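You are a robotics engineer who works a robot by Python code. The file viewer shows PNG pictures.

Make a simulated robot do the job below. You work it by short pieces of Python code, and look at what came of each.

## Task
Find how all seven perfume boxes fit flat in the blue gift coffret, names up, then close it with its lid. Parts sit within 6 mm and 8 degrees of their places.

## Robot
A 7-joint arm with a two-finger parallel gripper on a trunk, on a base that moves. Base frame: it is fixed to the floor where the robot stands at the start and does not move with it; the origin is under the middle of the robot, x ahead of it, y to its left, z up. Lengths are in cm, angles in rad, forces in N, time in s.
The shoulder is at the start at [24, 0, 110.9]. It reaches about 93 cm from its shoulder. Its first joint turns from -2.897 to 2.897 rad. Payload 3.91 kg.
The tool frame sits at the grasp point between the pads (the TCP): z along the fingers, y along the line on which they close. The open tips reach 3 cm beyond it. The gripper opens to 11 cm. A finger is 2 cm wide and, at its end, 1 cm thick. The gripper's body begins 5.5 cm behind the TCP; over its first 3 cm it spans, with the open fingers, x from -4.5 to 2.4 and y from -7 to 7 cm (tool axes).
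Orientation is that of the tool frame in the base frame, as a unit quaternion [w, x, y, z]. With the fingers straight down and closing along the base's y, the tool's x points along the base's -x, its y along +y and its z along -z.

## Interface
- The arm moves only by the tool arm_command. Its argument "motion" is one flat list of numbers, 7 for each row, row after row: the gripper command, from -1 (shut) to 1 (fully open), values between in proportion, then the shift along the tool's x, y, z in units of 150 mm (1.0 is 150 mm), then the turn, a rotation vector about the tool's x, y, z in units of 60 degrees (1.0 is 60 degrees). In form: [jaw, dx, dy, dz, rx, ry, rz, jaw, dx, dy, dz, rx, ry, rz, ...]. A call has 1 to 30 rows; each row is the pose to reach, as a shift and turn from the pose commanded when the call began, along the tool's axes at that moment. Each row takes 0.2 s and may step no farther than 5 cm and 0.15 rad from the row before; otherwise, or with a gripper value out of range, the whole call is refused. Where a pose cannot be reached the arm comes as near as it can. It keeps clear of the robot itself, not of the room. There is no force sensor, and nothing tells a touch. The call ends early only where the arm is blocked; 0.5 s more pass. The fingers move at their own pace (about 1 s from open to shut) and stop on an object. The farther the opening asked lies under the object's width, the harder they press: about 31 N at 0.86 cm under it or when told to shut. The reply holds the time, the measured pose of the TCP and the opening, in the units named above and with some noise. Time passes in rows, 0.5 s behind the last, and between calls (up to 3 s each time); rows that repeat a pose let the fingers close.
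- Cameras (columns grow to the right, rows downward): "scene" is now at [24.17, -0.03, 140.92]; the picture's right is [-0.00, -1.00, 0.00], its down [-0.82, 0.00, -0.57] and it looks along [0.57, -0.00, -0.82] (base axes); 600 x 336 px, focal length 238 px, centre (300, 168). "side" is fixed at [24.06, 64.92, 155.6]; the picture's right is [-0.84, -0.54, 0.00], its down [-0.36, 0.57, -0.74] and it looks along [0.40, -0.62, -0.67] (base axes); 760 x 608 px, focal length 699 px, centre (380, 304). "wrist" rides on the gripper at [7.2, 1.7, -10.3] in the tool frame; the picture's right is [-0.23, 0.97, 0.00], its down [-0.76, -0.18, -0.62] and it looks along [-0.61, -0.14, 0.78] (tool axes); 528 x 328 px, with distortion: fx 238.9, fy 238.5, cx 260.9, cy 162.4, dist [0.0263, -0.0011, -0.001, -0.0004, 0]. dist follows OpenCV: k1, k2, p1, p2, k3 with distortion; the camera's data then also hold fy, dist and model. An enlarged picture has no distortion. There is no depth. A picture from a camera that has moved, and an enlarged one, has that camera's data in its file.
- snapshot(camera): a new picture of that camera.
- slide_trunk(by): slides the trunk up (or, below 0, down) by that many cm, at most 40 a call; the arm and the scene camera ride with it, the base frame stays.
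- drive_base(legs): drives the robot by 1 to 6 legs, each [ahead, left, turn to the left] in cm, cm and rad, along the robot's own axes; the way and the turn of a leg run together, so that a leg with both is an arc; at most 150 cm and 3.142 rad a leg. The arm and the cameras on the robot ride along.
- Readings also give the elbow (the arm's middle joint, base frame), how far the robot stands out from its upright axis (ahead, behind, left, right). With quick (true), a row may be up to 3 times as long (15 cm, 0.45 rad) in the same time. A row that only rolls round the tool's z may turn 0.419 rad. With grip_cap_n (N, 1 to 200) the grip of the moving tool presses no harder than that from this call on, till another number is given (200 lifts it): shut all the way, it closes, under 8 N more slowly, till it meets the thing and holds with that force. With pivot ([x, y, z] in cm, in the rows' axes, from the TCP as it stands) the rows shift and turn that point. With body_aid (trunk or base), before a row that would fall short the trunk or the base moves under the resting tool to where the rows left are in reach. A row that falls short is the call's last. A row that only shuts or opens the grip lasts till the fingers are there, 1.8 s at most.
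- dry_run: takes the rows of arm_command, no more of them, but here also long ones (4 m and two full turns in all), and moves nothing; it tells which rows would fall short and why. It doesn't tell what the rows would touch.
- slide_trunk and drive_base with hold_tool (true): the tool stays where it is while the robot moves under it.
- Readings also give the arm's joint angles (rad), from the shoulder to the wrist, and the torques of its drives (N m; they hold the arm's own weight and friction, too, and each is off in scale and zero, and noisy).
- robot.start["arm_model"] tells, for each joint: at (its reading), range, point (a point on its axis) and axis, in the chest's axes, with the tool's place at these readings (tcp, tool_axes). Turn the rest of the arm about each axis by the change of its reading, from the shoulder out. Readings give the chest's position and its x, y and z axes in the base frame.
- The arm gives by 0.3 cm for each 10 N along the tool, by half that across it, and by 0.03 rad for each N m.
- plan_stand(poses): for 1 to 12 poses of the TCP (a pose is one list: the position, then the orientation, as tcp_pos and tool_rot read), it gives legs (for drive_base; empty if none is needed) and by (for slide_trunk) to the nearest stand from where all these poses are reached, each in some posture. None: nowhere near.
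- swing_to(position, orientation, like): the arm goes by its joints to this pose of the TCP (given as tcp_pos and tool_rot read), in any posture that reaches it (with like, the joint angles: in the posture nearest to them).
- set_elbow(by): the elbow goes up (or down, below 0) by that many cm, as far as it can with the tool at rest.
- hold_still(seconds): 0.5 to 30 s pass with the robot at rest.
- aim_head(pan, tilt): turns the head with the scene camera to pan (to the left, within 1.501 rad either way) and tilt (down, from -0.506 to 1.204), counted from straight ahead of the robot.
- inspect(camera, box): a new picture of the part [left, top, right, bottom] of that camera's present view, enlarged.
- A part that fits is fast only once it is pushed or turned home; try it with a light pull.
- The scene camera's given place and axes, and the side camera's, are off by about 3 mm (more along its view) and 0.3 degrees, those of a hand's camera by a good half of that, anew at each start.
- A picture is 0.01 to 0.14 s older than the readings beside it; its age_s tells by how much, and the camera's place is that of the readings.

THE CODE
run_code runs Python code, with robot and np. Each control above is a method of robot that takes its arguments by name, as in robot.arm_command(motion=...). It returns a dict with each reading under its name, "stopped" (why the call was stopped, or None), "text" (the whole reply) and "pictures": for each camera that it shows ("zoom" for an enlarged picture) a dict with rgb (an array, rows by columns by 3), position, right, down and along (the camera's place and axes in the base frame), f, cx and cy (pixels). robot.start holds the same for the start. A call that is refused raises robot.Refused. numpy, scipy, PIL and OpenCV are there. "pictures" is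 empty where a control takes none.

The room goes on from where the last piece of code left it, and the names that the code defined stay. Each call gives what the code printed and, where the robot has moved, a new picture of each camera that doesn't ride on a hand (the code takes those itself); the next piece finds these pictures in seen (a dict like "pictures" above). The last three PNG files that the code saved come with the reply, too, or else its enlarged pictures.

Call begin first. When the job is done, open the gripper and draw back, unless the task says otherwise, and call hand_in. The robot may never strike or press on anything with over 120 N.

Request:
begin()

```text
The code runs in /workdir/runs/start0.
time_s: 0.0
tcp_pos: [54.32, -28.52, 104.15]
tool_rot: [0.0, 0.0, 1.0, 0.0]
width: 11.0
joint angles: [-0.316, 1.855, 1.367, 2.033, 1.225, 1.62, 1.386]
joint torques: [-0.41, 14.23, -7.07, -3.49, -0.1, -0.03, -0.19]
elbow: [57.39, 7.3, 121.56]
trunk travel left (down, up): [-62.4, 5.8]
robot x, y, heading: [0.32, 0.07, 0.005]
stands out: [64.4, 34.0, 34.0, 35.5]
chest position: [14.05, 0.01, 110.85]
chest axes: [[1.0, 0.0, 0.0], [0.0, 1.0, 0.0], [0.0, 0.0, 1.0]]
head pan, tilt: [-0.005, 0.967]
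at 0 s; pictures: scene, side
```

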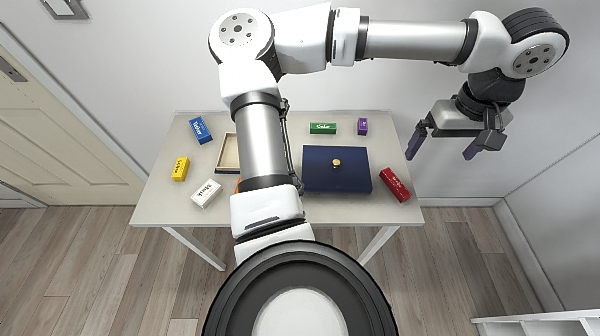

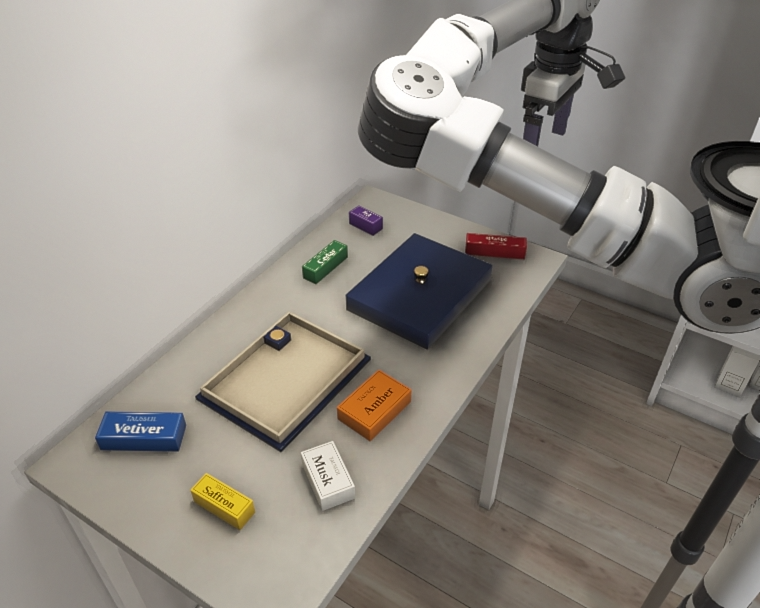

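```python
import numpy as np, cv2
from PIL import Image
print(robot.start.keys())
print(robot.start['arm_model'])
for k,v in robot.start['pictures'].items():
    print(k,{a:b for a,b in v.items() if a!='rgb'})
r=robot.inspect(camera='side',box=[180,290,400,466])
Image.fromarray(r['pictures']['zoom']['rgb']).save('a.png')
print(r['text'])
print({a:b for a,b in r['pictures']['zoom'].items() if a!='rgb'}, r['pictures']['zoom']['rgb'].shape)
r=robot.inspect(camera='side',box=[290,180,560,396])
Image.fromarray(r['pictures']['zoom']['rgb']).save('b.png')
r=robot.inspect(camera='side',box=[80,340,430,560])
Image.fromarray(r['pictures']['zoom']['rgb']).save('c.png')
```

```text
dict_keys(['stopped', 'text', 'time_s', 'tcp_pos', 'tool_rot', 'width', 'joint angles', 'joint torques', 'elbow', 'trunk travel left (down, up)', 'robot x, y, heading', 'stands out', 'chest position', 'chest axes', 'head pan, tilt', 'pictures', 'arm_model'])
{'at': [-0.31556, 1.85598, 1.36677, 2.03366, 1.22487, 1.61914, 1.38579], 'range': [[-2.86234, 2.86234], [-1.15192, 2.16421], [-2.56563, 2.56563], [0.03491, 2.56563], [-2.86234, 2.86234], [-2.00713, 2.00713], [-3.00197, 3.00197]], 'point': [[10.0, 0.0, 10.0], [10.0, 0.0, 0.0], [19.85, 3.22, 3.04], [43.72, 7.38, 10.82], [44.87, -4.49, 12.57], [40.37, -28.52, 13.75], [40.37, -28.52, 6.75]], 'axis': [[0.0, 0.0, -1.0], [0.3104, -0.9506, 0.0], [0.9122, 0.2979, 0.2814], [0.3249, -0.1071, -0.9397], [-0.1839, -0.9818, 0.0484], [0.9829, -0.1841, 0.0], [0.0, 0.0, -1.0]], 'slides': [False, False, False, False, False, False, False], 'tcp': [40.37, -28.52, -6.75], 'tool_axes': [[-1.0, 0.0002, 0.0], [0.0002, 1.0, 0.0], [0.0, 0.0, -1.0]]}
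scene {'position': array([ 2.4170e+01, -3.0000e-02,  1.4092e+02]), 'right': array([-0.0045, -1.    ,  0.    ]), 'down': array([-0.8233,  0.0037, -0.5676]), 'along': array([ 0.5676, -0.0026, -0.8233]), 'f': 237.6, 'cx': 300.0, 'cy': 168.0, 'age_s': 0.024}
wrist {'position': array([ 46.96, -26.82, 114.31]), 'right': array([ 2.288e-01,  9.735e-01, -5.000e-04]), 'down': array([ 0.7621, -0.1788,  0.6223]), 'along': array([ 0.6057, -0.1427, -0.7828]), 'f': 238.9, 'cx': 260.9, 'cy': 162.4, 'fy': 238.5, 'dist': array([ 0.0263, -0.0011, -0.001 , -0.0004,  0.    ]), 'model': 'radial', 'age_s': 0.017}
side {'position': array([ 24.06,  64.92, 155.6 ]), 'right': array([-0.8414, -0.5404,  0.    ]), 'down': array([-0.3632,  0.5656, -0.7404]), 'along': array([ 0.4001, -0.623 , -0.6722]), 'f': 699.1, 'cx': 380.0, 'cy': 304.0, 'age_s': 0.045}
3.45 times; it has an f, cx and cy of its own
{'position': array([ 24.06,  64.92, 155.6 ]), 'right': array([-0.8414, -0.5404,  0.    ]), 'down': array([-0.3632,  0.5656, -0.7404]), 'along': array([ 0.4001, -0.623 , -0.6722]), 'f': 2415.2, 'cx': 690.9, 'cy': 48.4, 'age_s': 0.045} (608, 760, 3)
at 0 s; pictures: a.png, b.png, c.png
```

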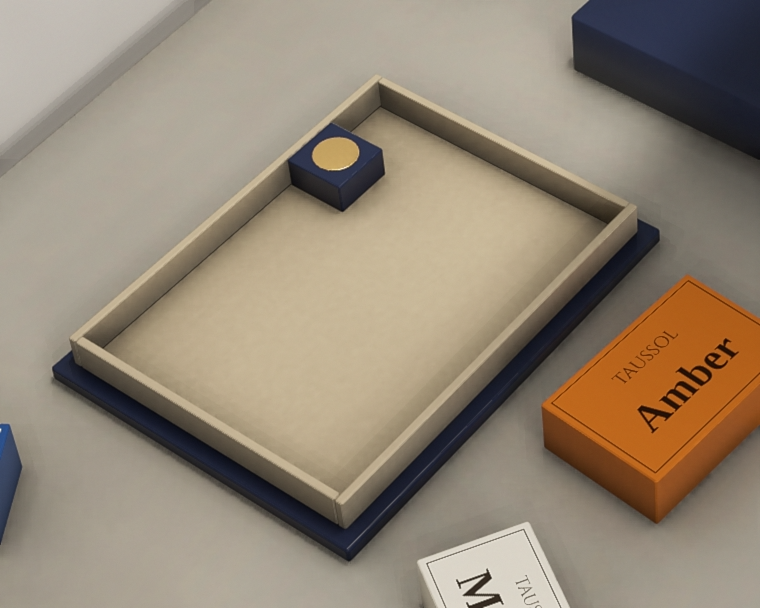

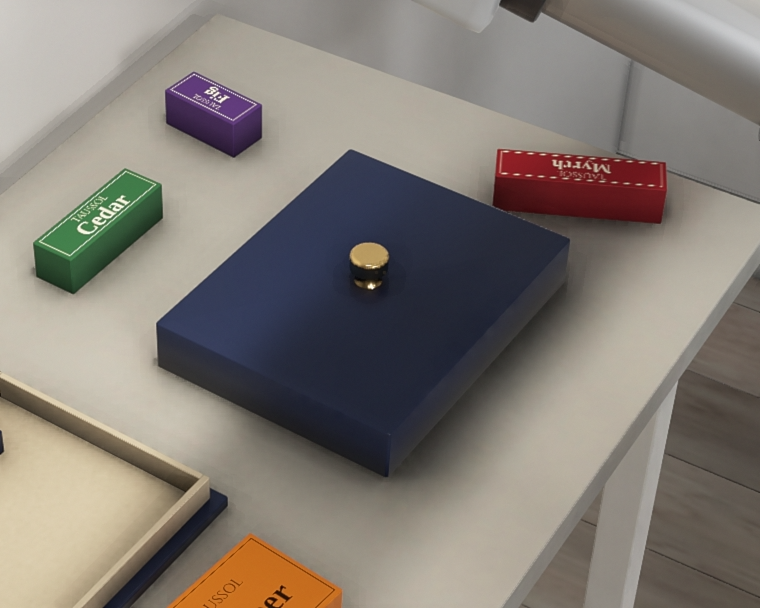

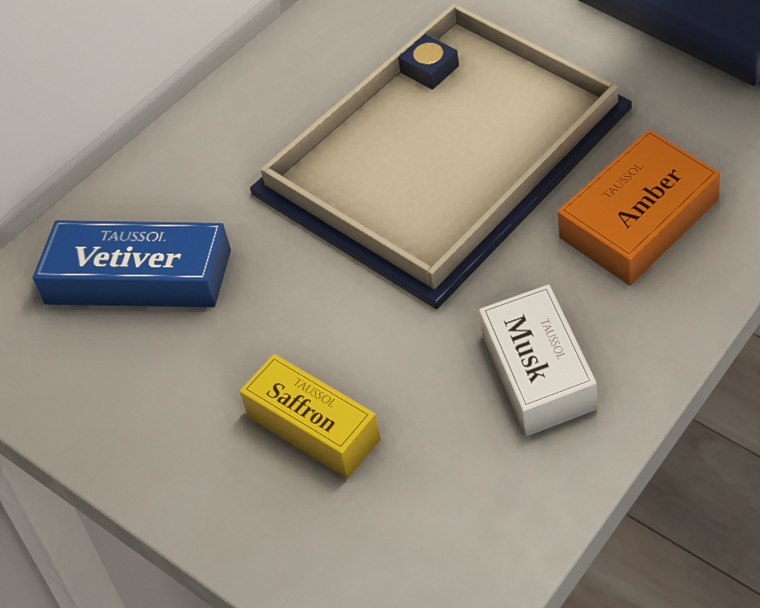

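```python
import pickle,os
P={}
def keep(name,pic):
    P[name]=pic
    Image.fromarray(pic['rgb']).save(name+'.png')
def insp(name,cam,box):
    r=robot.inspect(camera=cam,box=box)
    keep(name,r['pictures']['zoom']); return r
insp('s_left','scene',[160,105,280,215])
insp('s_right','scene',[290,105,430,215])
r=robot.snapshot(camera='wrist'); keep('w0',r['pictures']['wrist'])
for k in P: print(k,P[k]['rgb'].shape,{a:b for a,b in P[k].items() if a!='rgb'})
```

```text
s_left (336, 600, 3) {'position': array([ 2.4170e+01, -3.0000e-02,  1.4092e+02]), 'right': array([-0.0045, -1.    ,  0.    ]), 'down': array([-0.8233,  0.0037, -0.5676]), 'along': array([ 0.5676, -0.0026, -0.8233]), 'f': 725.7, 'cx': 544.4, 'cy': 192.4, 'age_s': 0.024}
s_right (336, 600, 3) {'position': array([ 2.4170e+01, -3.0000e-02,  1.4092e+02]), 'right': array([-0.0045, -1.    ,  0.    ]), 'down': array([-0.8233,  0.0037, -0.5676]), 'along': array([ 0.5676, -0.0026, -0.8233]), 'f': 725.7, 'cx': 116.7, 'cy': 192.4, 'age_s': 0.024}
w0 (328, 528, 3) {'position': array([ 46.96, -26.82, 114.31]), 'right': array([ 2.288e-01,  9.735e-01, -5.000e-04]), 'down': array([ 0.7621, -0.1788,  0.6223]), 'along': array([ 0.6057, -0.1427, -0.7828]), 'f': 238.9, 'cx': 260.9, 'cy': 162.4, 'fy': 238.5, 'dist': array([ 0.0263, -0.0011, -0.001 , -0.0004,  0.    ]), 'model': 'radial', 'age_s': 0.017}
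at 0 s; pictures: s_left.png, s_right.png, w0.png
```

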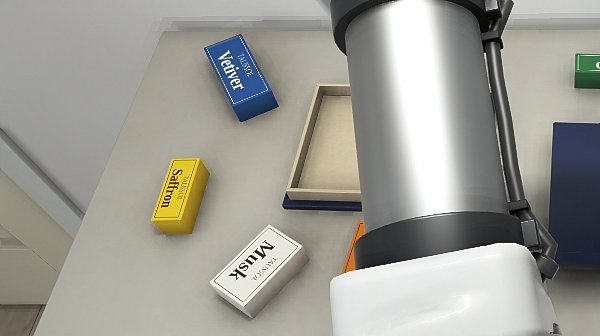

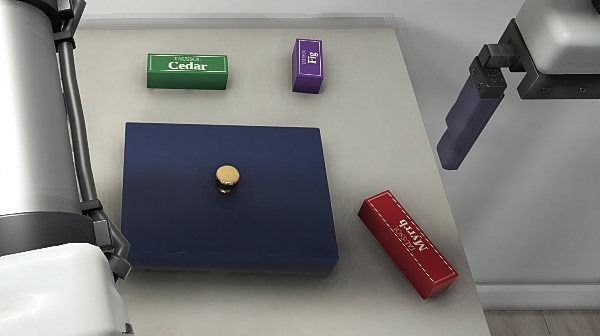

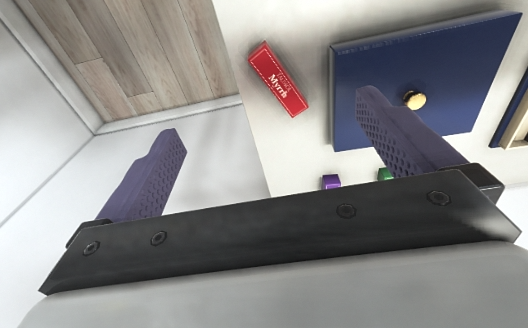

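```python
def ray(pic,u,v):
    if 'dist' in pic and pic.get('dist') is not None:
        K=np.array([[pic['f'],0,pic['cx']],[0,pic.get('fy',pic['f']),pic['cy']],[0,0,1]])
        x,y=cv2.undistortPoints(np.array([[[u,v]]],float),K,np.array(pic['dist'],float)).ravel()
    else:
        x=(u-pic['cx'])/pic['f']; y=(v-pic['cy'])/pic['f']
    d=np.array(pic['along'])+x*np.array(pic['right'])+y*np.array(pic['down'])
    return np.array(pic['position'],float), d/np.linalg.norm(d)
def onz(pic,u,v,z):
    o,d=ray(pic,u,v); return o+d*(z-o[2])/d[2]
def tri(*obs):
    A=np.zeros((3,3));b=np.zeros(3);rs=[]
    for pic,u,v in obs:
        o,d=ray(pic,u,v);M=np.eye(3)-np.outer(d,d);A+=M;b+=M@o;rs.append((o,M))
    p=np.linalg.solve(A,b)
    return p,[round(float(np.linalg.norm(M@(p-o))),2) for o,M in rs]
def proj(pic,p):
    p=np.atleast_2d(p)-np.array(pic['position'])
    c=np.stack([p@pic['right'],p@pic['down'],p@pic['along']],1)
    x=c[:,0]/c[:,2];y=c[:,1]/c[:,2]
    if pic.get('dist') is not None:
        k1,k2,p1,p2,k3=pic['dist'];r2=x*x+y*y;rad=1+k1*r2+k2*r2**2+k3*r2**3
        x,y=x*rad+2*p1*x*y+p2*(r2+2*x*x),y*rad+p1*(r2+2*y*y)+2*p2*x*y
    return np.stack([x*pic['f']+pic['cx'],y*pic.get('fy',pic['f'])+pic['cy']],1)
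for n,b in [('a',[180,290,400,466]),('b',[290,180,560,396]),('c',[80,340,430,560])]:
    r=robot.inspect(camera='side',box=b); P[n]=r['pictures']['zoom']
np.set_printoptions(precision=2,suppress=True,linewidth=150)
sl,sr=P['s_left'],P['s_right']
print('vet',tri((P['c'],54,221),(sl,241,34)),tri((P['c'],33,276),(sl,204,47)),tri((P['c'],214,277),(sl,234,107)),tri((P['c'],229,223),(sl,271,92)))
print('musk',tri((P['c'],550,286),(sl,304,247)),tri((P['c'],480,307),(sl,269,225)),tri((P['c'],523,407),(sl,210,282)),tri((P['c'],597,382),(sl,245,306)))
print('lid',tri((P['b'],351,150),(sr,319,127)),tri((P['b'],157,322),(sr,126,123)),tri((P['b'],570,238),(sr,339,259)))
print('knob',tri((P['b'],369,254),(sr,228,174)))
print('base',tri((P['a'],350,561),(sl,283,209)),tri((P['a'],341,498),(sl,287,192)),tri((P['a'],70,340),(sl,318,84)))
```

```text
vet (array([87.05, 34.77, 82.23]), [0.01, 0.01]) (array([84.7 , 38.35, 82.43]), [0.02, 0.02]) (array([75.49, 32.69, 82.63]), [0.02, 0.02]) (array([77.66, 29.23, 82.58]), [0.02, 0.02])
musk (array([58.56, 22.27, 82.22]), [0.01, 0.01]) (array([60.87, 25.91, 82.56]), [0.09, 0.09]) (array([54.82, 29.92, 82.6 ]), [0.09, 0.09]) (array([52.45, 26.3 , 82.42]), [0.02, 0.02])
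lid (array([ 72.2 , -21.16,  82.92]), [0.06, 0.06]) (array([72.86, -1.23, 83.08]), [0.07, 0.07]) (array([ 56.8 , -20.5 ,  82.94]), [0.12, 0.12])
knob (array([ 64.94, -10.85,  84.87]), [0.03, 0.03])
base (array([64.3 , 26.03, 79.99]), [0.03, 0.03]) (array([65.07, 25.14, 82.14]), [0.18, 0.18]) (array([79.5 , 24.66, 81.87]), [0.0, 0.0])
at 0 s; pictures: 008_zoom.png, 009_zoom.png, 010_zoom.png
```

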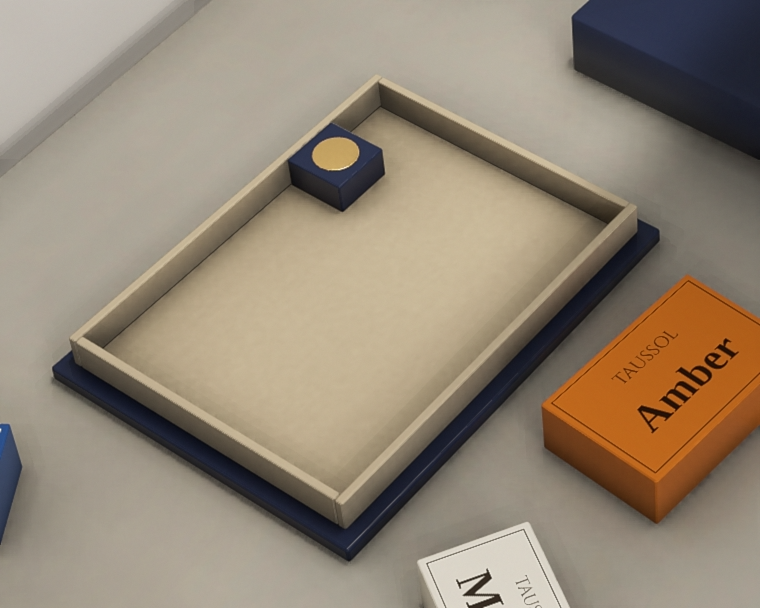

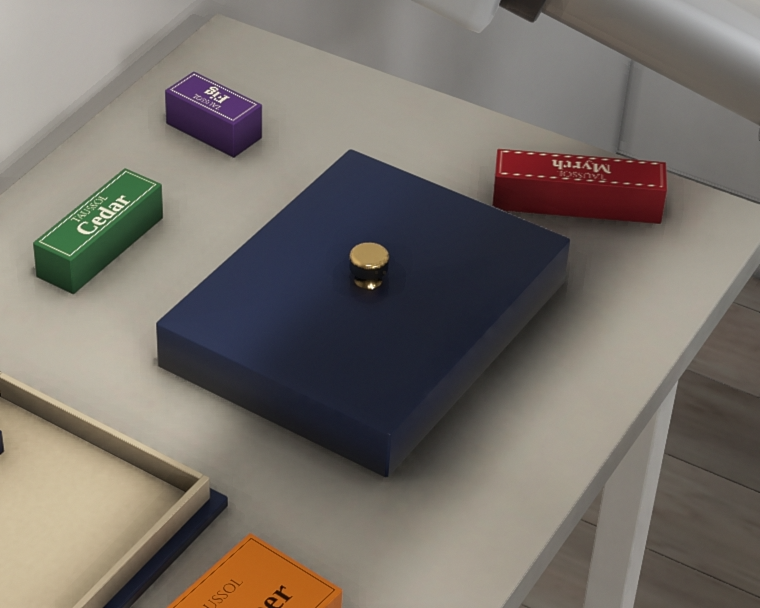

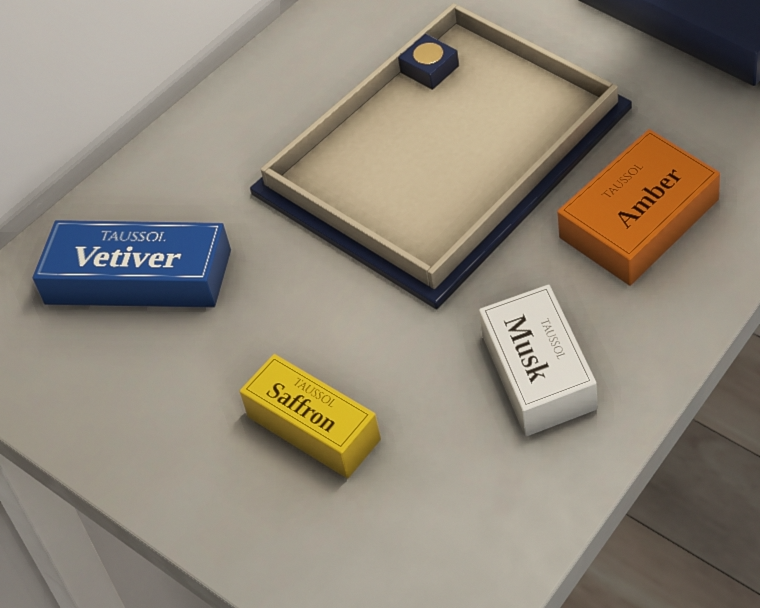

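```python
cs={'vet':(141,431),'saf':(223,500),'musk':(328,475),'amb':(374,404),'ced':(325,261),'fig':(366,220),'myr':(496,245)}
for k,(u,v) in cs.items():
    r=robot.inspect(camera='side',box=[u-60,v-48,u+60,v+48]); P['z_'+k]=r['pictures']['zoom']
for k in ['vet','saf','musk']: Image.fromarray(P['z_'+k]['rgb']).save('z_'+k+'.png')
```

```text
at 0 s; pictures: z_vet.png, z_saf.png, z_musk.png
```

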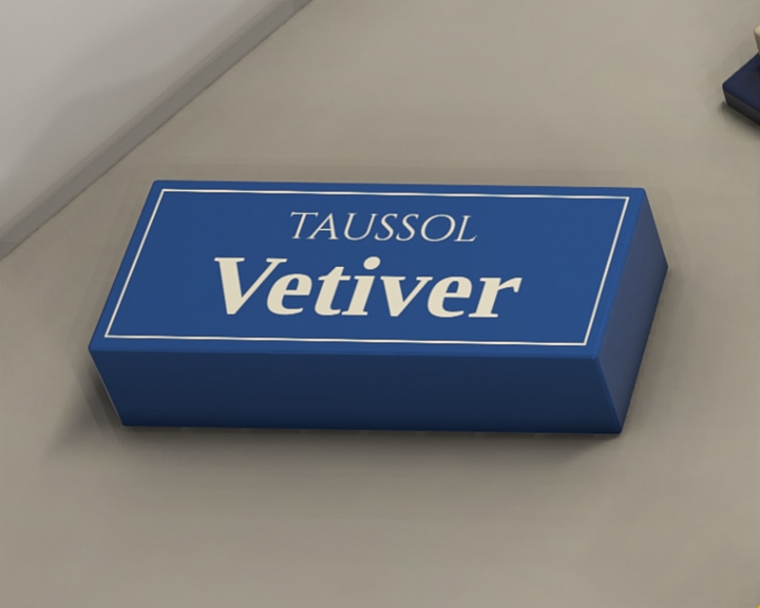

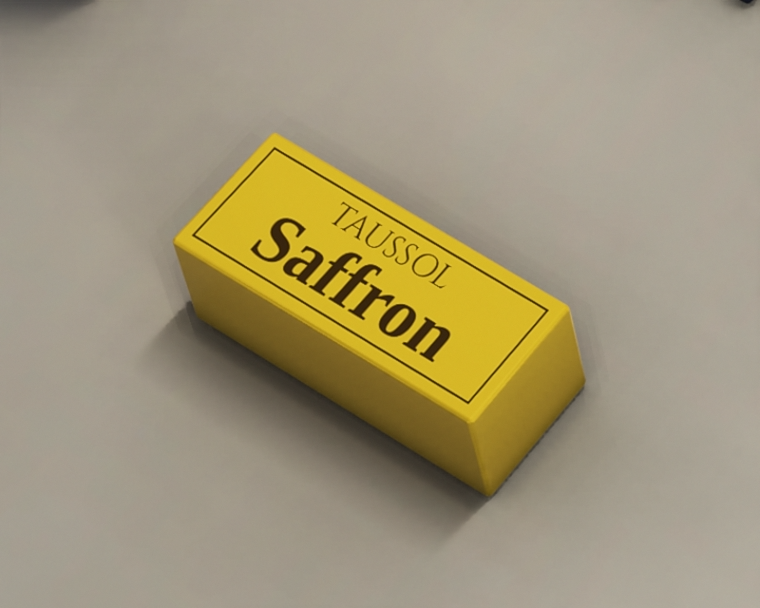

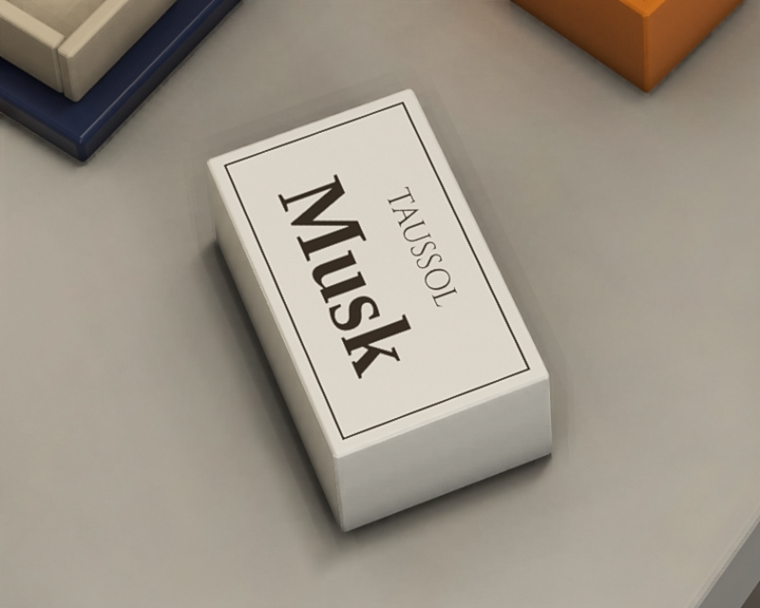

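```python
for k in ['amb','ced','fig']: Image.fromarray(P['z_'+k]['rgb']).save('z_'+k+'.png')
```

```text
at 0 s; pictures: z_amb.png, z_ced.png, z_fig.png
```

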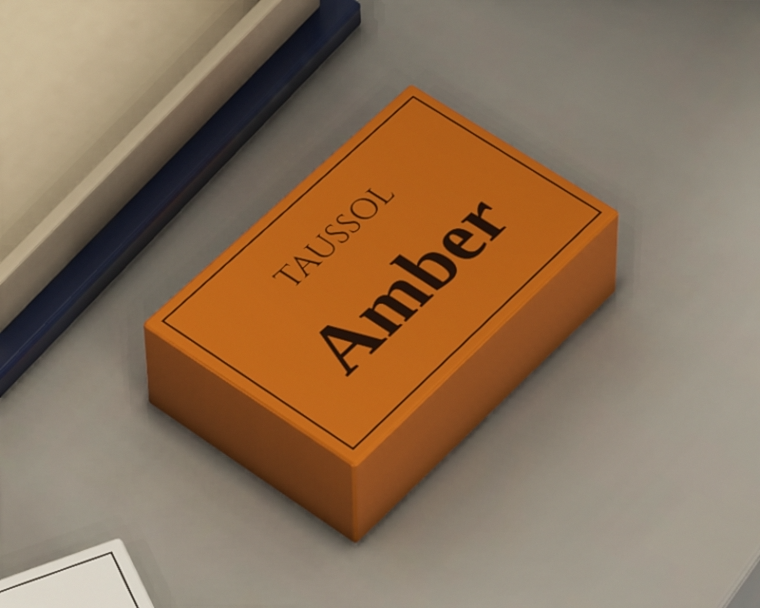

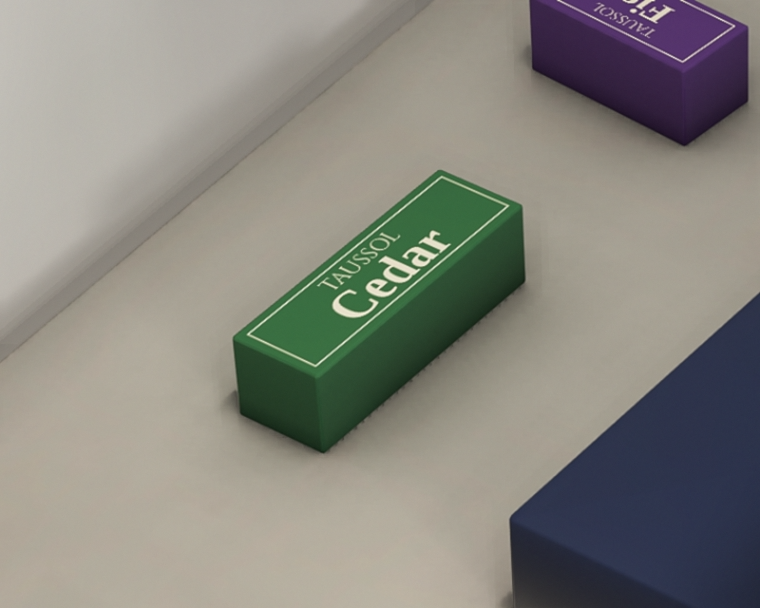

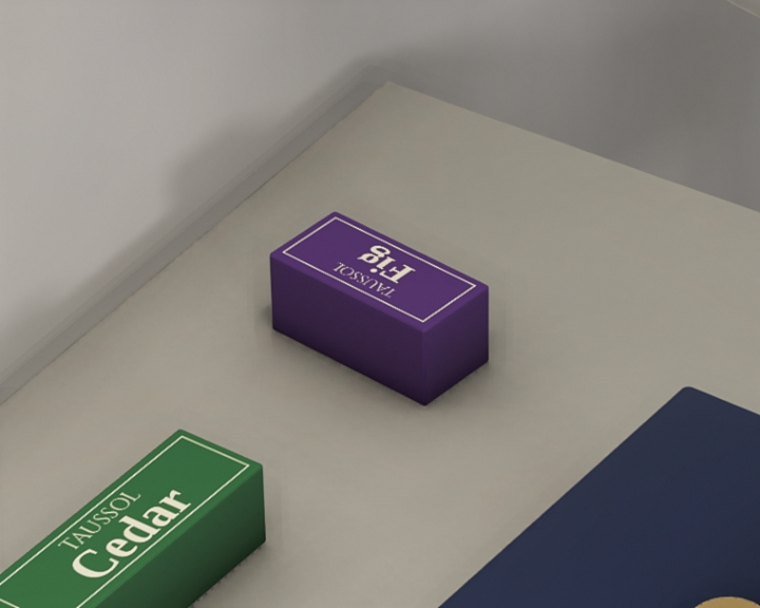

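```python
for k in ['myr']: Image.fromarray(P['z_'+k]['rgb']).save('z_'+k+'.png')
insp('z_c1','side',[250,300,380,404]);insp('z_c2','side',[188,355,318,459])
```

```text
at 0 s; pictures: z_myr.png, z_c1.png, z_c2.png
```

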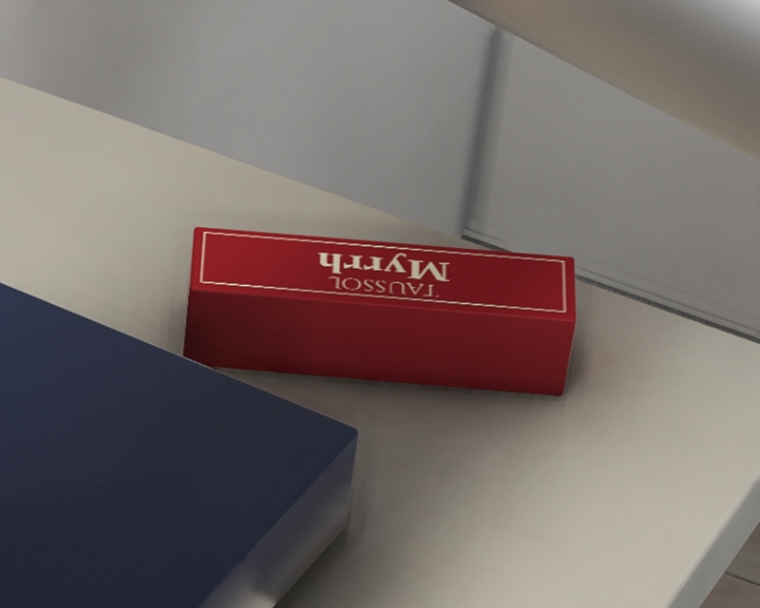

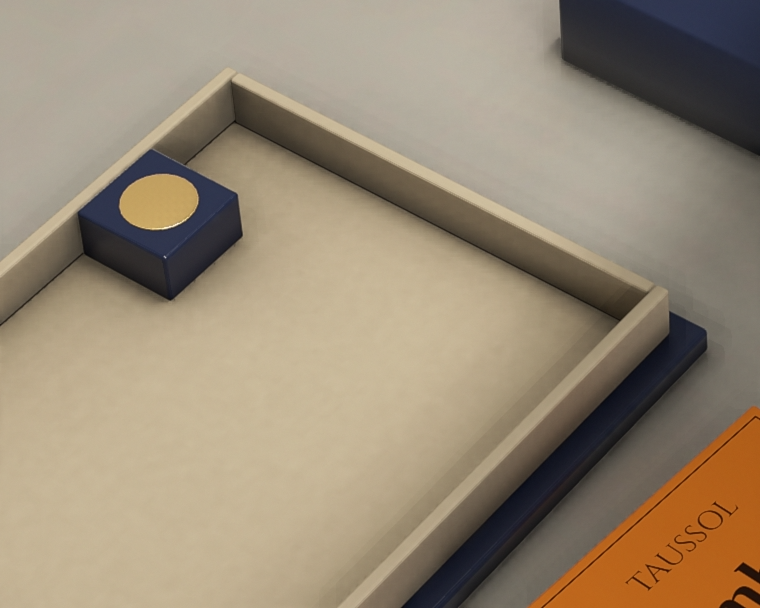

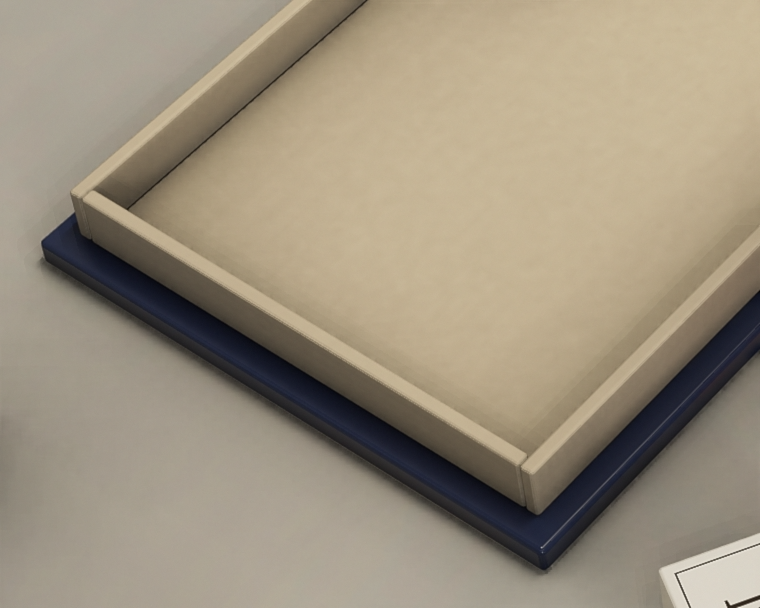

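```python
from scipy.optimize import least_squares
ZT=79.45
C={ # top corners in order, and bottom corners {index:pix}
'vet':([(153,180),(645,187),(598,359),(88,350)],{1:(668,266),2:(622,434),3:(123,426)}),
'saf':([(274,132),(570,306),(472,423),(173,242)],{1:(586,383),2:(490,497),3:(195,318)}),
'musk':([(412,88),(550,376),(336,458),(206,161)],{1:(552,455),2:(343,532)}),
'amb':([(411,85),(619,212),(356,467),(144,325)],{1:(616,290),2:(358,543),3:(149,402)}),
'ced':([(440,169),(523,205),(319,378),(233,338)],{1:(526,281),2:(324,453),3:(240,413)}),
'fig':([(335,211),(489,286),(424,332),(270,254)],{1:(489,361),2:(426,406),3:(273,329)}),
'myr':([(194,227),(574,257),(575,321),(190,290)],{2:(563,395),3:(184,358)}),
}
def rect(x,y,th,L,W):
    c,s=np.cos(th),np.sin(th)
    return np.array([[x+c*a*L/2-s*b*W/2,y+s*a*L/2+c*b*W/2] for a,b in [(1,1),(1,-1),(-1,-1),(-1,1)]])
B={}
for k,(top,bot) in C.items():
    pic=P['z_'+k]
    q=np.array([onz(pic,u,v,ZT+3) for u,v in top])[:,:2]
    c=q.mean(0); e=q[0]-q[3]; 
    x0=[c[0],c[1],np.arctan2(e[1],e[0]),np.linalg.norm(e),np.linalg.norm(q[0]-q[1]),3]
    def f(x):
        r=rect(*x[:5]); t=proj(pic,np.c_[r,np.full(4,ZT+x[5])]); b=proj(pic,np.c_[r,np.full(4,ZT)])
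        return np.r_[(t-np.array(top)).ravel(),np.concatenate([b[i]-p for i,p in bot.items()])]
    s=least_squares(f,x0); x=s.x.copy()
    if x[3]<x[4]: x[3],x[4]=x[4],x[3]; x[2]+=np.pi/2
    x[2]=(x[2]+np.pi/2)%np.pi-np.pi/2
    B[k]=x
    print(k,x,np.degrees(x[2]).round(1),np.abs(s.fun).max().round(1), (x[3]*x[4]).round(1))
c1,c2=P['z_c1'],P['z_c2']
for z in [81.8,82.0]:
  print(z,'inner top',onz(c1,233,80,z),onz(c1,652,290,z),onz(c2,526,456,z),onz(c2,95,190,z))
  print(' outer top',onz(c1,230,67,z),onz(c1,669,292,z),onz(c2,536,475,z),onz(c2,70,192,z))
  print(' block',onz(c1,154,149,z),onz(c1,238,195,z),onz(c1,165,258,z),onz(c1,79,212,z))
for z in [80,80.2]:
  print(z,'floor',onz(c1,235,122,z),onz(c1,242,236,z),onz(c1,171,300,z),onz(c1,84,254,z))
print('base',onz(c1,707,347,ZT),onz(c2,545,570,ZT),onz(c2,44,259,ZT))
```

```text
vet [81.6  33.77  0.55 10.43  4.39  2.62] 31.7 1.6 45.7
saf [65.38 35.87  0.02  7.38  2.86  2.64] 1.3 1.6 21.1
musk [56.86 25.99 -0.58  7.4   4.37  2.66] -33.5 1.7 32.3
amb [58.11 13.23  1.45  8.91  5.89  2.6 ] 83.3 0.5 52.4
ced [82.25 -8.47  1.54  8.92  2.87  2.59] 88.0 0.7 25.6
fig [ 83.07 -22.19  -0.13   5.87   2.85   2.63] -7.3 0.9 16.7
myr [ 59.79 -28.28   0.43  10.44   2.92   2.46] 24.7 2.2 30.5
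81.8 inner top [78.51  5.93 81.8 ] [64.89  6.35 81.8 ] [65.66 24.79 81.8 ] [79.19 24.21 81.8 ]
 outer top [78.9   5.57 81.8 ] [64.5   6.18 81.8 ] [65.14 25.08 81.8 ] [79.65 24.58 81.8 ]
 block [78.61  9.12 81.8 ] [75.72  9.28 81.8 ] [75.87 12.06 81.8 ] [78.76 11.96 81.8 ]
82.0 inner top [78.37  6.09 82.  ] [64.78  6.51 82.  ] [65.54 24.9  82.  ] [79.04 24.32 82.  ]
 outer top [78.75  5.74 82.  ] [64.39  6.33 82.  ] [65.03 25.19 82.  ] [79.5  24.69 82.  ]
 block [78.46  9.27 82.  ] [75.58  9.43 82.  ] [75.73 12.21 82.  ] [78.61 12.11 82.  ]
80 floor [78.77  5.77 80.  ] [75.95  9.06 80.  ] [76.05 11.87 80.  ] [78.99 11.8  80.  ]
80.2 floor [78.63  5.92 80.2 ] [75.82  9.21 80.2 ] [75.92 12.01 80.2 ] [78.85 11.94 80.2 ]
base [63.89  5.4  79.45] [64.62 25.76 79.45] [80.46 25.2  79.45]
at 0 s; pictures: none, as the robot has not moved
```

```python
S={'vet':(7,3),'saf':(5,2),'musk':(5,3),'amb':(6,4),'ced':(6,2),'fig':(4,2),'myr':(7,2)}
def solve():
    g=np.full((9,12),'.',dtype='U1'); g[0:2,8:10]='#'   # row0 = far, col0 = left
    sols=[]
    L={'vet':'V','saf':'S','musk':'K','amb':'A','ced':'C','fig':'F','myr':'M'}
    def rec(rem,pl):
        e=np.argwhere(g=='.')
        if len(e)==0: sols.append((g.copy(),dict(pl)));return
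        r,c=e[0]
        for k in rem:
            for h,w in {S[k],S[k][::-1]}:
                if r+h<=9 and c+w<=12 and (g[r:r+h,c:c+w]=='.').all():
                    g[r:r+h,c:c+w]=L[k]; pl[k]=(int(r),int(c),h,w)
                    rec([j for j in rem if j!=k],pl)
                    g[r:r+h,c:c+w]='.'; del pl[k]
    rec(list(S),{})
    return sols
sols=solve()
print(len(sols))
for g,pl in sols: print('\n'.join(''.join(r) for r in g));print(pl)
```

```text
1
KKKSSSSS##MM
KKKSSSSS##MM
KKKVVVVVVVMM
KKKVVVVVVVMM
KKKVVVVVVVMM
AAAAAAFFFFMM
AAAAAAFFFFMM
AAAAAACCCCCC
AAAAAACCCCCC
{'musk': (0, 0, 5, 3), 'saf': (0, 3, 2, 5), 'myr': (0, 10, 7, 2), 'vet': (2, 3, 3, 7), 'amb': (5, 0, 4, 6), 'fig': (5, 6, 2, 4), 'ced': (7, 6, 2, 6)}
at 0 s; pictures: none, as the robot has not moved
```

```python
from scipy.spatial.transform import Rotation as Rot, Slerp
PL=sols[0][1]
side0=robot.start['pictures']['side']
print('table corners',onz(side0,24,476,ZT),onz(P['z_fig'],387,82,ZT),onz(side0,567,256,ZT))
AM=robot.start['arm_model']
R0=np.array([[-1,0,0],[0,1,0],[0,0,-1.]])
def Rz(a): return Rot.from_rotvec([0,0,a]).as_matrix()
def Ryaw(deg): return Rz(np.radians(deg))@R0
def q2R(q): return Rot.from_quat([q[1],q[2],q[3],q[0]]).as_matrix()
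def R2q(R):
    q=Rot.from_matrix(R).as_quat(); return [float(q[3]),float(q[0]),float(q[1]),float(q[2])]
def fk(q,chest=np.array([14.0,0,110.9])):
    R=np.eye(3);t=np.zeros(3);pts=[]
    for i in range(7):
        a=np.array(AM['axis'][i]);a/=np.linalg.norm(a);p=np.array(AM['point'][i])
        pts.append(R@p+t+chest)
        Ri=Rot.from_rotvec(a*(q[i]-AM['at'][i])).as_matrix()
        t=t+R@(p-Ri@p);R=R@Ri
    return R@np.array(AM['tcp'])+t+chest, R@np.array(AM['tool_axes']).T, np.array(pts)
LO,HI=np.array(AM['range']).T
def ik(p,R,q0,w=0.02):
    def f(q):
        pp,RR,_=fk(q); return np.r_[(pp-p)/10,Rot.from_matrix(RR@R.T).as_rotvec()*3,w*(q-q0)]
    s=least_squares(f,np.clip(q0,LO+.01,HI-.01),bounds=(LO,HI)); return s.x,np.abs(s.fun[:6]).max()
for p,ps in [((60,15,104),0),((72,15,86),0),((72,15,86),88),((72,15,86),-92),((81.6,33.8,85),31),((83,-22,85),-7),((60,-28,85),25),((57,26,85),-33),((58,13,85),-7)]:
    for q0 in ([0.3,1.855,-1.2,1.8,-1.2,1.62,-1.0],[0,1.2,0,1.5,0,1.0,0]):
        q,e=ik(np.array(p,float),Ryaw(ps),np.array(q0)); print(p,ps,q,round(e,3),fk(q)[2][3])
```

```text
table corners [89.95 46.32 79.45] [ 90.64 -33.99  79.45] [ 48.57 -33.9   79.45]
(60, 15, 104) 0 [ 0.68  1.7  -1.26  2.12 -1.29  1.76 -1.65] 0.0 [ 53.75 -19.75 116.65]
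(60, 15, 104) 0 [ 0.62  1.55 -1.17  2.12 -1.37  1.92 -1.61] 0.0 [ 55.13 -18.42 111.54]
(72, 15, 86) 0 [ 0.59  1.6  -1.71  1.79 -1.57  1.43 -1.94] 0.0 [ 55.91 -17.02 111.44]
(72, 15, 86) 0 [ 0.59  1.6  -1.71  1.79 -1.57  1.43 -1.94] 0.0 [ 55.92 -17.01 111.5 ]
(72, 15, 86) 88 [ 0.43  2.04 -2.11  2.03 -1.57  0.91 -3.  ] 0.611 [ 55.16 -11.04 125.58]
(72, 15, 86) 88 [-1.19  1.63  1.73  1.79  1.55  1.41  1.01] 0.0 [ 40.65  32.08 112.34]
(72, 15, 86) -92 [ 0.59  1.6  -1.7   1.79 -1.57  1.43 -0.33] 0.0 [ 55.91 -17.03 111.4 ]
(72, 15, 86) -92 [ 0.59  1.6  -1.71  1.79 -1.57  1.43 -0.33] 0.0 [ 55.92 -17.01 111.49]
(81.6, 33.8, 85) 31 [-0.05  1.52 -1.65  0.97 -1.57  1.48 -2.67] 0.0 [ 59.75   5.16 108.84]
(81.6, 33.8, 85) 31 [-1.01  1.53  1.66  0.97  1.55  1.47  2.64] 0.0 [ 45.96  28.69 109.03]
(83, -22, 85) -7 [ 0.96  1.55 -1.69  1.21 -1.55  1.45 -2.77] 0.0 [ 47.48 -27.49 109.61]
(83, -22, 85) -7 [-0.25  1.54  1.67  1.21  1.57  1.46  2.3 ] 0.0 [ 59.73   5.43 109.33]
(60, -28, 85) 25 [ 1.55  1.86 -1.93  2.07 -1.57  1.14 -3.  ] 0.262 [ 28.19 -34.74 120.06]
(60, -28, 85) 25 [-0.31  1.6   1.73  1.96  1.61  1.41  1.05] 0.0 [ 59.35   7.69 111.39]
(57, 26, 85) -33 [ 0.37  1.59 -1.73  2.09 -1.63  1.42 -0.84] 0.0 [ 58.85  -9.69 111.08]
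(57, 26, 85) -33 [ 0.36  1.61 -1.74  2.09 -1.62  1.4  -0.84] 0.0 [ 58.87  -9.57 111.79]
(58, 13, 85) -7 [ 0.75  1.65 -1.77  2.27 -1.64  1.37 -1.5 ] 0.0 [ 52.65 -21.98 113.  ]
(58, 13, 85) -7 [ 0.75  1.67 -1.78  2.27 -1.63  1.34 -1.5 ] 0.0 [ 52.71 -21.81 113.78]
at 0 s; pictures: none, as the robot has not moved
```

```python
qa=np.array(robot.start['joint angles'])
for p,like in [((58,5,112),[0.68,1.7,-1.26,2.12,1.85,-1.76,1.49]),((58,5,112),[0.68,1.7,-1.26,2.12,-1.29,1.76,-1.65])]:
    qb,e=ik(np.array(p,float),Ryaw(0),np.array(like)); print(qb,e)
    for t in np.linspace(0,1,9):
        pp,RR,pts=fk(qa+(qb-qa)*t); print('  tcp',pp,'z',RR[:,2],'elbow',pts[3],'wrist',pts[5])
import inspect as _i
print([m for m in dir(robot) if not m.startswith('_')])
```

```text
[ 0.93  1.72 -1.01  2.15  2.02 -1.94  1.35] 4.9376534776612854e-05
  tcp [ 54.4  -28.49 104.13] z [-0.  0. -1.] elbow [ 57.73   7.4  121.69] wrist [ 54.42 -28.5  124.63]
  tcp [ 44.44 -42.98 118.79] z [-0.08 -0.66 -0.75] elbow [ 58.33   2.43 122.04] wrist [ 46.11 -29.42 134.07]
  tcp [ 30.6  -44.2  139.35] z [-0.41 -0.9  -0.13] elbow [ 58.27  -2.28 122.25] wrist [ 39.06 -25.71 142.01]
  tcp [ 20.73 -29.61 157.67] z [-0.69 -0.53  0.49] elbow [ 57.68  -6.72 122.25] wrist [ 34.9  -18.67 147.69]
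  tcp [ 21.41  -5.86 165.77] z [-0.64  0.21  0.74] elbow [ 56.65 -10.95 121.99] wrist [ 34.49 -10.11 150.57]
  tcp [ 32.58  15.13 160.28] z [-0.25  0.84  0.48] elbow [ 55.18 -15.01 121.42] wrist [ 37.78  -2.04 150.36]
  tcp [ 47.31  23.82 144.31] z [ 0.17  0.98 -0.13] elbow [ 53.25 -18.97 120.55] wrist [ 43.87   3.8  147.05]
  tcp [ 57.08  18.54 125.59] z [ 0.29  0.6  -0.75] elbow [ 50.76 -22.81 119.4 ] wrist [ 51.22   6.26 140.93]
  tcp [ 58.   5. 112.] z [ 0. -0. -1.] elbow [ 47.61 -26.47 118.01] wrist [ 58.    5.  132.5]
[ 0.93  1.72 -1.01  2.15 -1.12  1.94 -1.79] 4.952884625559761e-05
  tcp [ 54.4  -28.49 104.13] z [-0.  0. -1.] elbow [ 57.73   7.4  121.69] wrist [ 54.42 -28.5  124.63]
  tcp [ 41.51 -31.73 114.23] z [-0.22 -0.11 -0.97] elbow [ 58.33   2.43 122.04] wrist [ 46.11 -29.42 134.07]
  tcp [ 30.21 -27.45 123.6 ] z [-0.43 -0.08 -0.9 ] elbow [ 58.27  -2.28 122.25] wrist [ 39.06 -25.71 142.01]
  tcp [ 23.62 -17.48 130.61] z [-0.55  0.06 -0.83] elbow [ 57.68  -6.72 122.25] wrist [ 34.9  -18.67 147.69]
  tcp [ 23.44  -5.21 134.01] z [-0.54  0.24 -0.81] elbow [ 56.65 -10.95 121.99] wrist [ 34.48 -10.11 150.57]
  tcp [ 29.35   5.48 133.25] z [-0.41  0.37 -0.83] elbow [ 55.18 -15.01 121.42] wrist [ 37.77  -2.04 150.36]
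  tcp [ 39.19  11.43 128.61] z [-0.23  0.37 -0.9 ] elbow [ 53.25 -18.97 120.55] wrist [ 43.87   3.8  147.05]
  tcp [ 49.79  11.15 121.07] z [-0.07  0.24 -0.97] elbow [ 50.76 -22.81 119.4 ] wrist [ 51.22   6.26 140.93]
  tcp [ 58.   5. 112.] z [ 0. -0. -1.] elbow [ 47.61 -26.47 118.01] wrist [ 58.    5.  132.5]
['Refused', 'start']
at 0 s; pictures: none, as the robot has not moved
```

```python
ST={'r':robot.start,'jaw':1.0}
def upd(r):
    ST['r']=r
    if r.get('stopped'): print('STOPPED:',r['stopped'])
    return r
def cur():
    r=ST['r']; return np.array(r['tcp_pos'],float),q2R(r['tool_rot'])
def yaw_of(R):
    M=R@R0.T; return np.degrees(np.arctan2(M[1,0],M[0,0]))
def tilt_of(R): return np.degrees(R[:2,2])
def rows_to(p0,Ra,p1,Rb,jaw,step=3.0,astep=0.12,ease=True):
    dp=Ra.T@(np.array(p1,float)-p0); rv=Rot.from_matrix(Ra.T@Rb).as_rotvec()
    n=int(max(1,np.ceil(np.linalg.norm(dp)/step),np.ceil(np.linalg.norm(rv)/astep)))
    ts=np.arange(1,n+1)/n
    if ease and n>=3:
        ts=np.r_[0.35/n,ts[:-1],1-0.35/n,1]
    return [[jaw,*(dp*t/15),*(rv*t/(np.pi/3))] for t in ts]
def flat(rows): return [float(x) for r in rows for x in r]
def show():
    p,R=cur(); r=ST['r']; print('t',r['time_s'],'tcp',p,'yaw %.2f'%yaw_of(R),'tilt',tilt_of(R),'w',r['width'],'q',r['joint angles'],'elbow',r['elbow'])
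def goto(p,R=None,jaw=None,step=3.0,astep=0.12,quiet=False,**kw):
    if jaw is not None: ST['jaw']=jaw
    p0,Ra=cur()
    if R is None: R=Ra
    if np.isscalar(R): R=Ryaw(R)
    rows=rows_to(p0,Ra,p,R,ST['jaw'],step,astep)
    assert len(rows)<=30,len(rows)
    r=upd(robot.arm_command(motion=flat(rows),**kw))
    if not quiet: show()
    return r
def dry(p,R):
    p0,Ra=cur()
    if np.isscalar(R): R=Ryaw(R)
    r=robot.dry_run(motion=flat(rows_to(p0,Ra,p,R,ST['jaw']))); print(r['text'])
dry((70,15,100),0)
dry((70,15,100),45)
```

```text
every row is in reach
every row is in reach
at 0 s; pictures: scene, side
```

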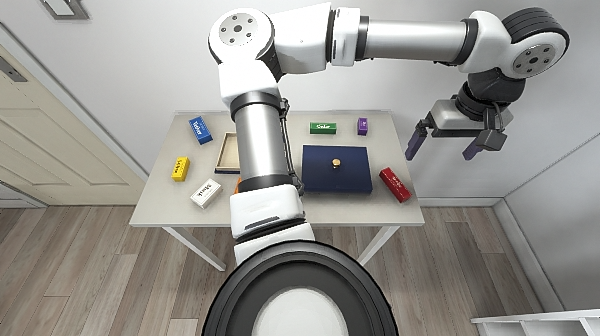

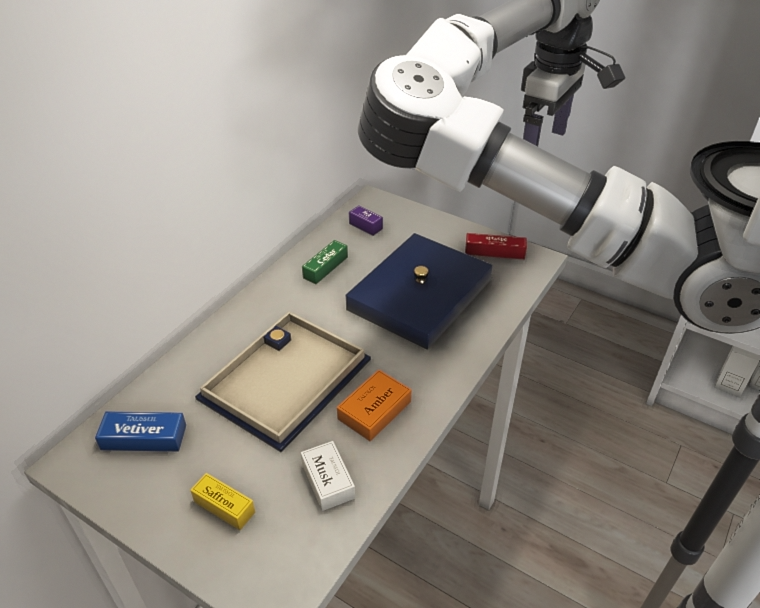

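```python
goto((70,0,102),45)
goto((72,15,96),88)
def wsnap(name):
    r=robot.snapshot(camera='wrist'); pic=r['pictures']['wrist']; keep(name,pic); 
    if 'tcp_pos' in r: ST['r']=r
    return r
r=wsnap('w1'); print(r.keys()); print(r['text'])
for i in range(5):
    r=upd(robot.hold_still(seconds=0.5)); print(r['tcp_pos'],r['tool_rot'],r['width'],r['robot x, y, heading'],r['chest position'])
```

```text
t 3.1 tcp [ 70.11   0.21 102.06] yaw 44.92 tilt [-0.11 -0.04] w 11.0 q [-0.977, 1.772, 1.41, 1.901, 1.326, 1.655, 1.408] elbow [46.5, 26.99, 118.59]
t 5.3 tcp [72.04 14.82 95.66] yaw 88.06 tilt [ 0.08 -0.08] w 11.0 q [-1.204, 1.714, 1.548, 1.791, 1.426, 1.559, 1.018] elbow [39.94, 31.53, 116.1]
dict_keys(['stopped', 'text', 'taken', 'pictures'])
taken
[72.04, 14.78, 95.68] [0.0, -0.694, 0.72, -0.001] 11.0 [0.32, 0.07, 0.005] [14.05, 0.01, 110.85]
[72.04, 14.78, 95.68] [0.0, -0.694, 0.72, -0.001] 11.0 [0.32, 0.07, 0.005] [14.05, 0.01, 110.85]
[72.04, 14.78, 95.68] [0.0, -0.694, 0.72, -0.001] 11.0 [0.32, 0.07, 0.005] [14.05, 0.01, 110.85]
[72.04, 14.78, 95.68] [0.0, -0.694, 0.72, -0.001] 11.0 [0.32, 0.07, 0.005] [14.05, 0.01, 110.85]
[72.04, 14.78, 95.68] [0.0, -0.694, 0.72, -0.001] 11.0 [0.32, 0.07, 0.005] [14.05, 0.01, 110.85]
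at 8 s; pictures: scene, side, w1.png
```

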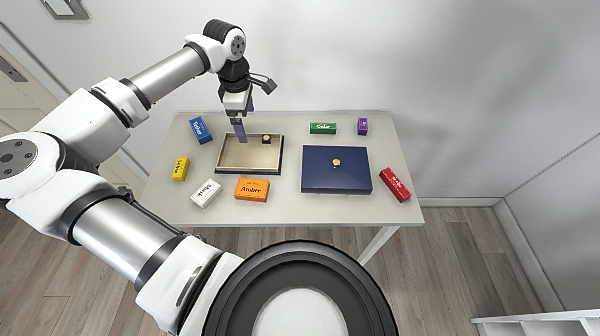

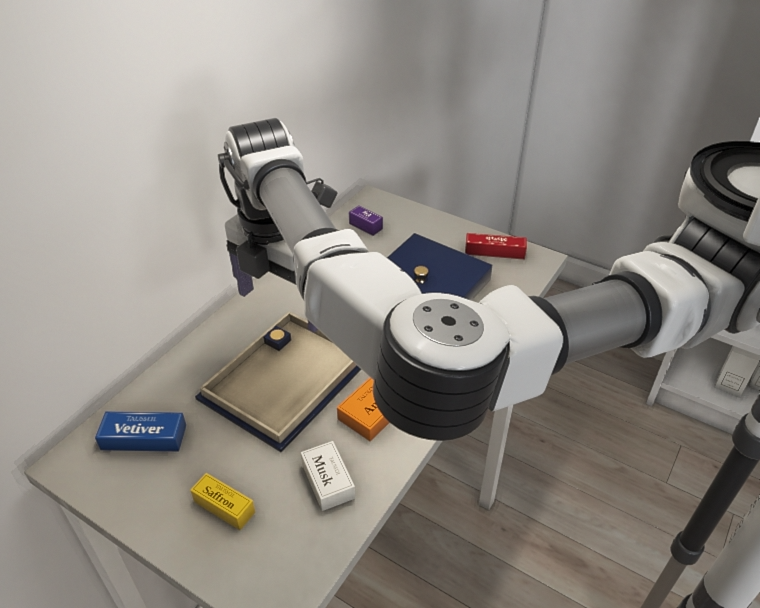

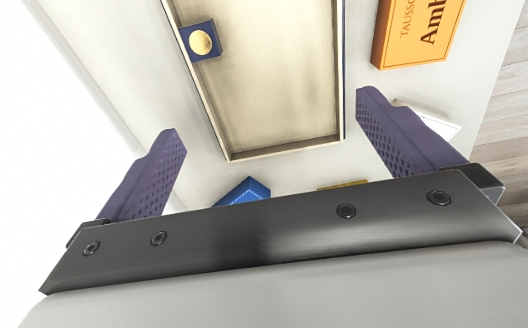

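```python
def wsnap(name):
    r=robot.snapshot(camera='wrist'); keep(name,r['pictures']['wrist']); return r
r=insp('s_tray','scene',[200,124,300,180])
goto((72,8,96),88)
wsnap('w2')
r=insp('w2z','wrist',[130,10,390,210]); print({a:b for a,b in P['w2z'].items() if a!='rgb'},P['w2z']['rgb'].shape)
```

```text
t 9.2 tcp [71.83  8.11 96.29] yaw 88.54 tilt [0.08 0.08] w 11.0 q [-1.103, 1.733, 1.543, 1.855, 1.41, 1.552, 0.846] elbow [43.15, 30.15, 116.89]
{'position': array([ 69.95,   0.72, 106.56]), 'right': array([-0.97,  0.26, -0.  ]), 'down': array([0.2 , 0.76, 0.62]), 'along': array([ 0.16,  0.6 , -0.78]), 'f': 395.4, 'cx': 265.2, 'cy': 249.5, 'age_s': 0.04} (328, 528, 3)
at 9 s; pictures: scene, side, s_tray.png, w2.png, w2z.png
```

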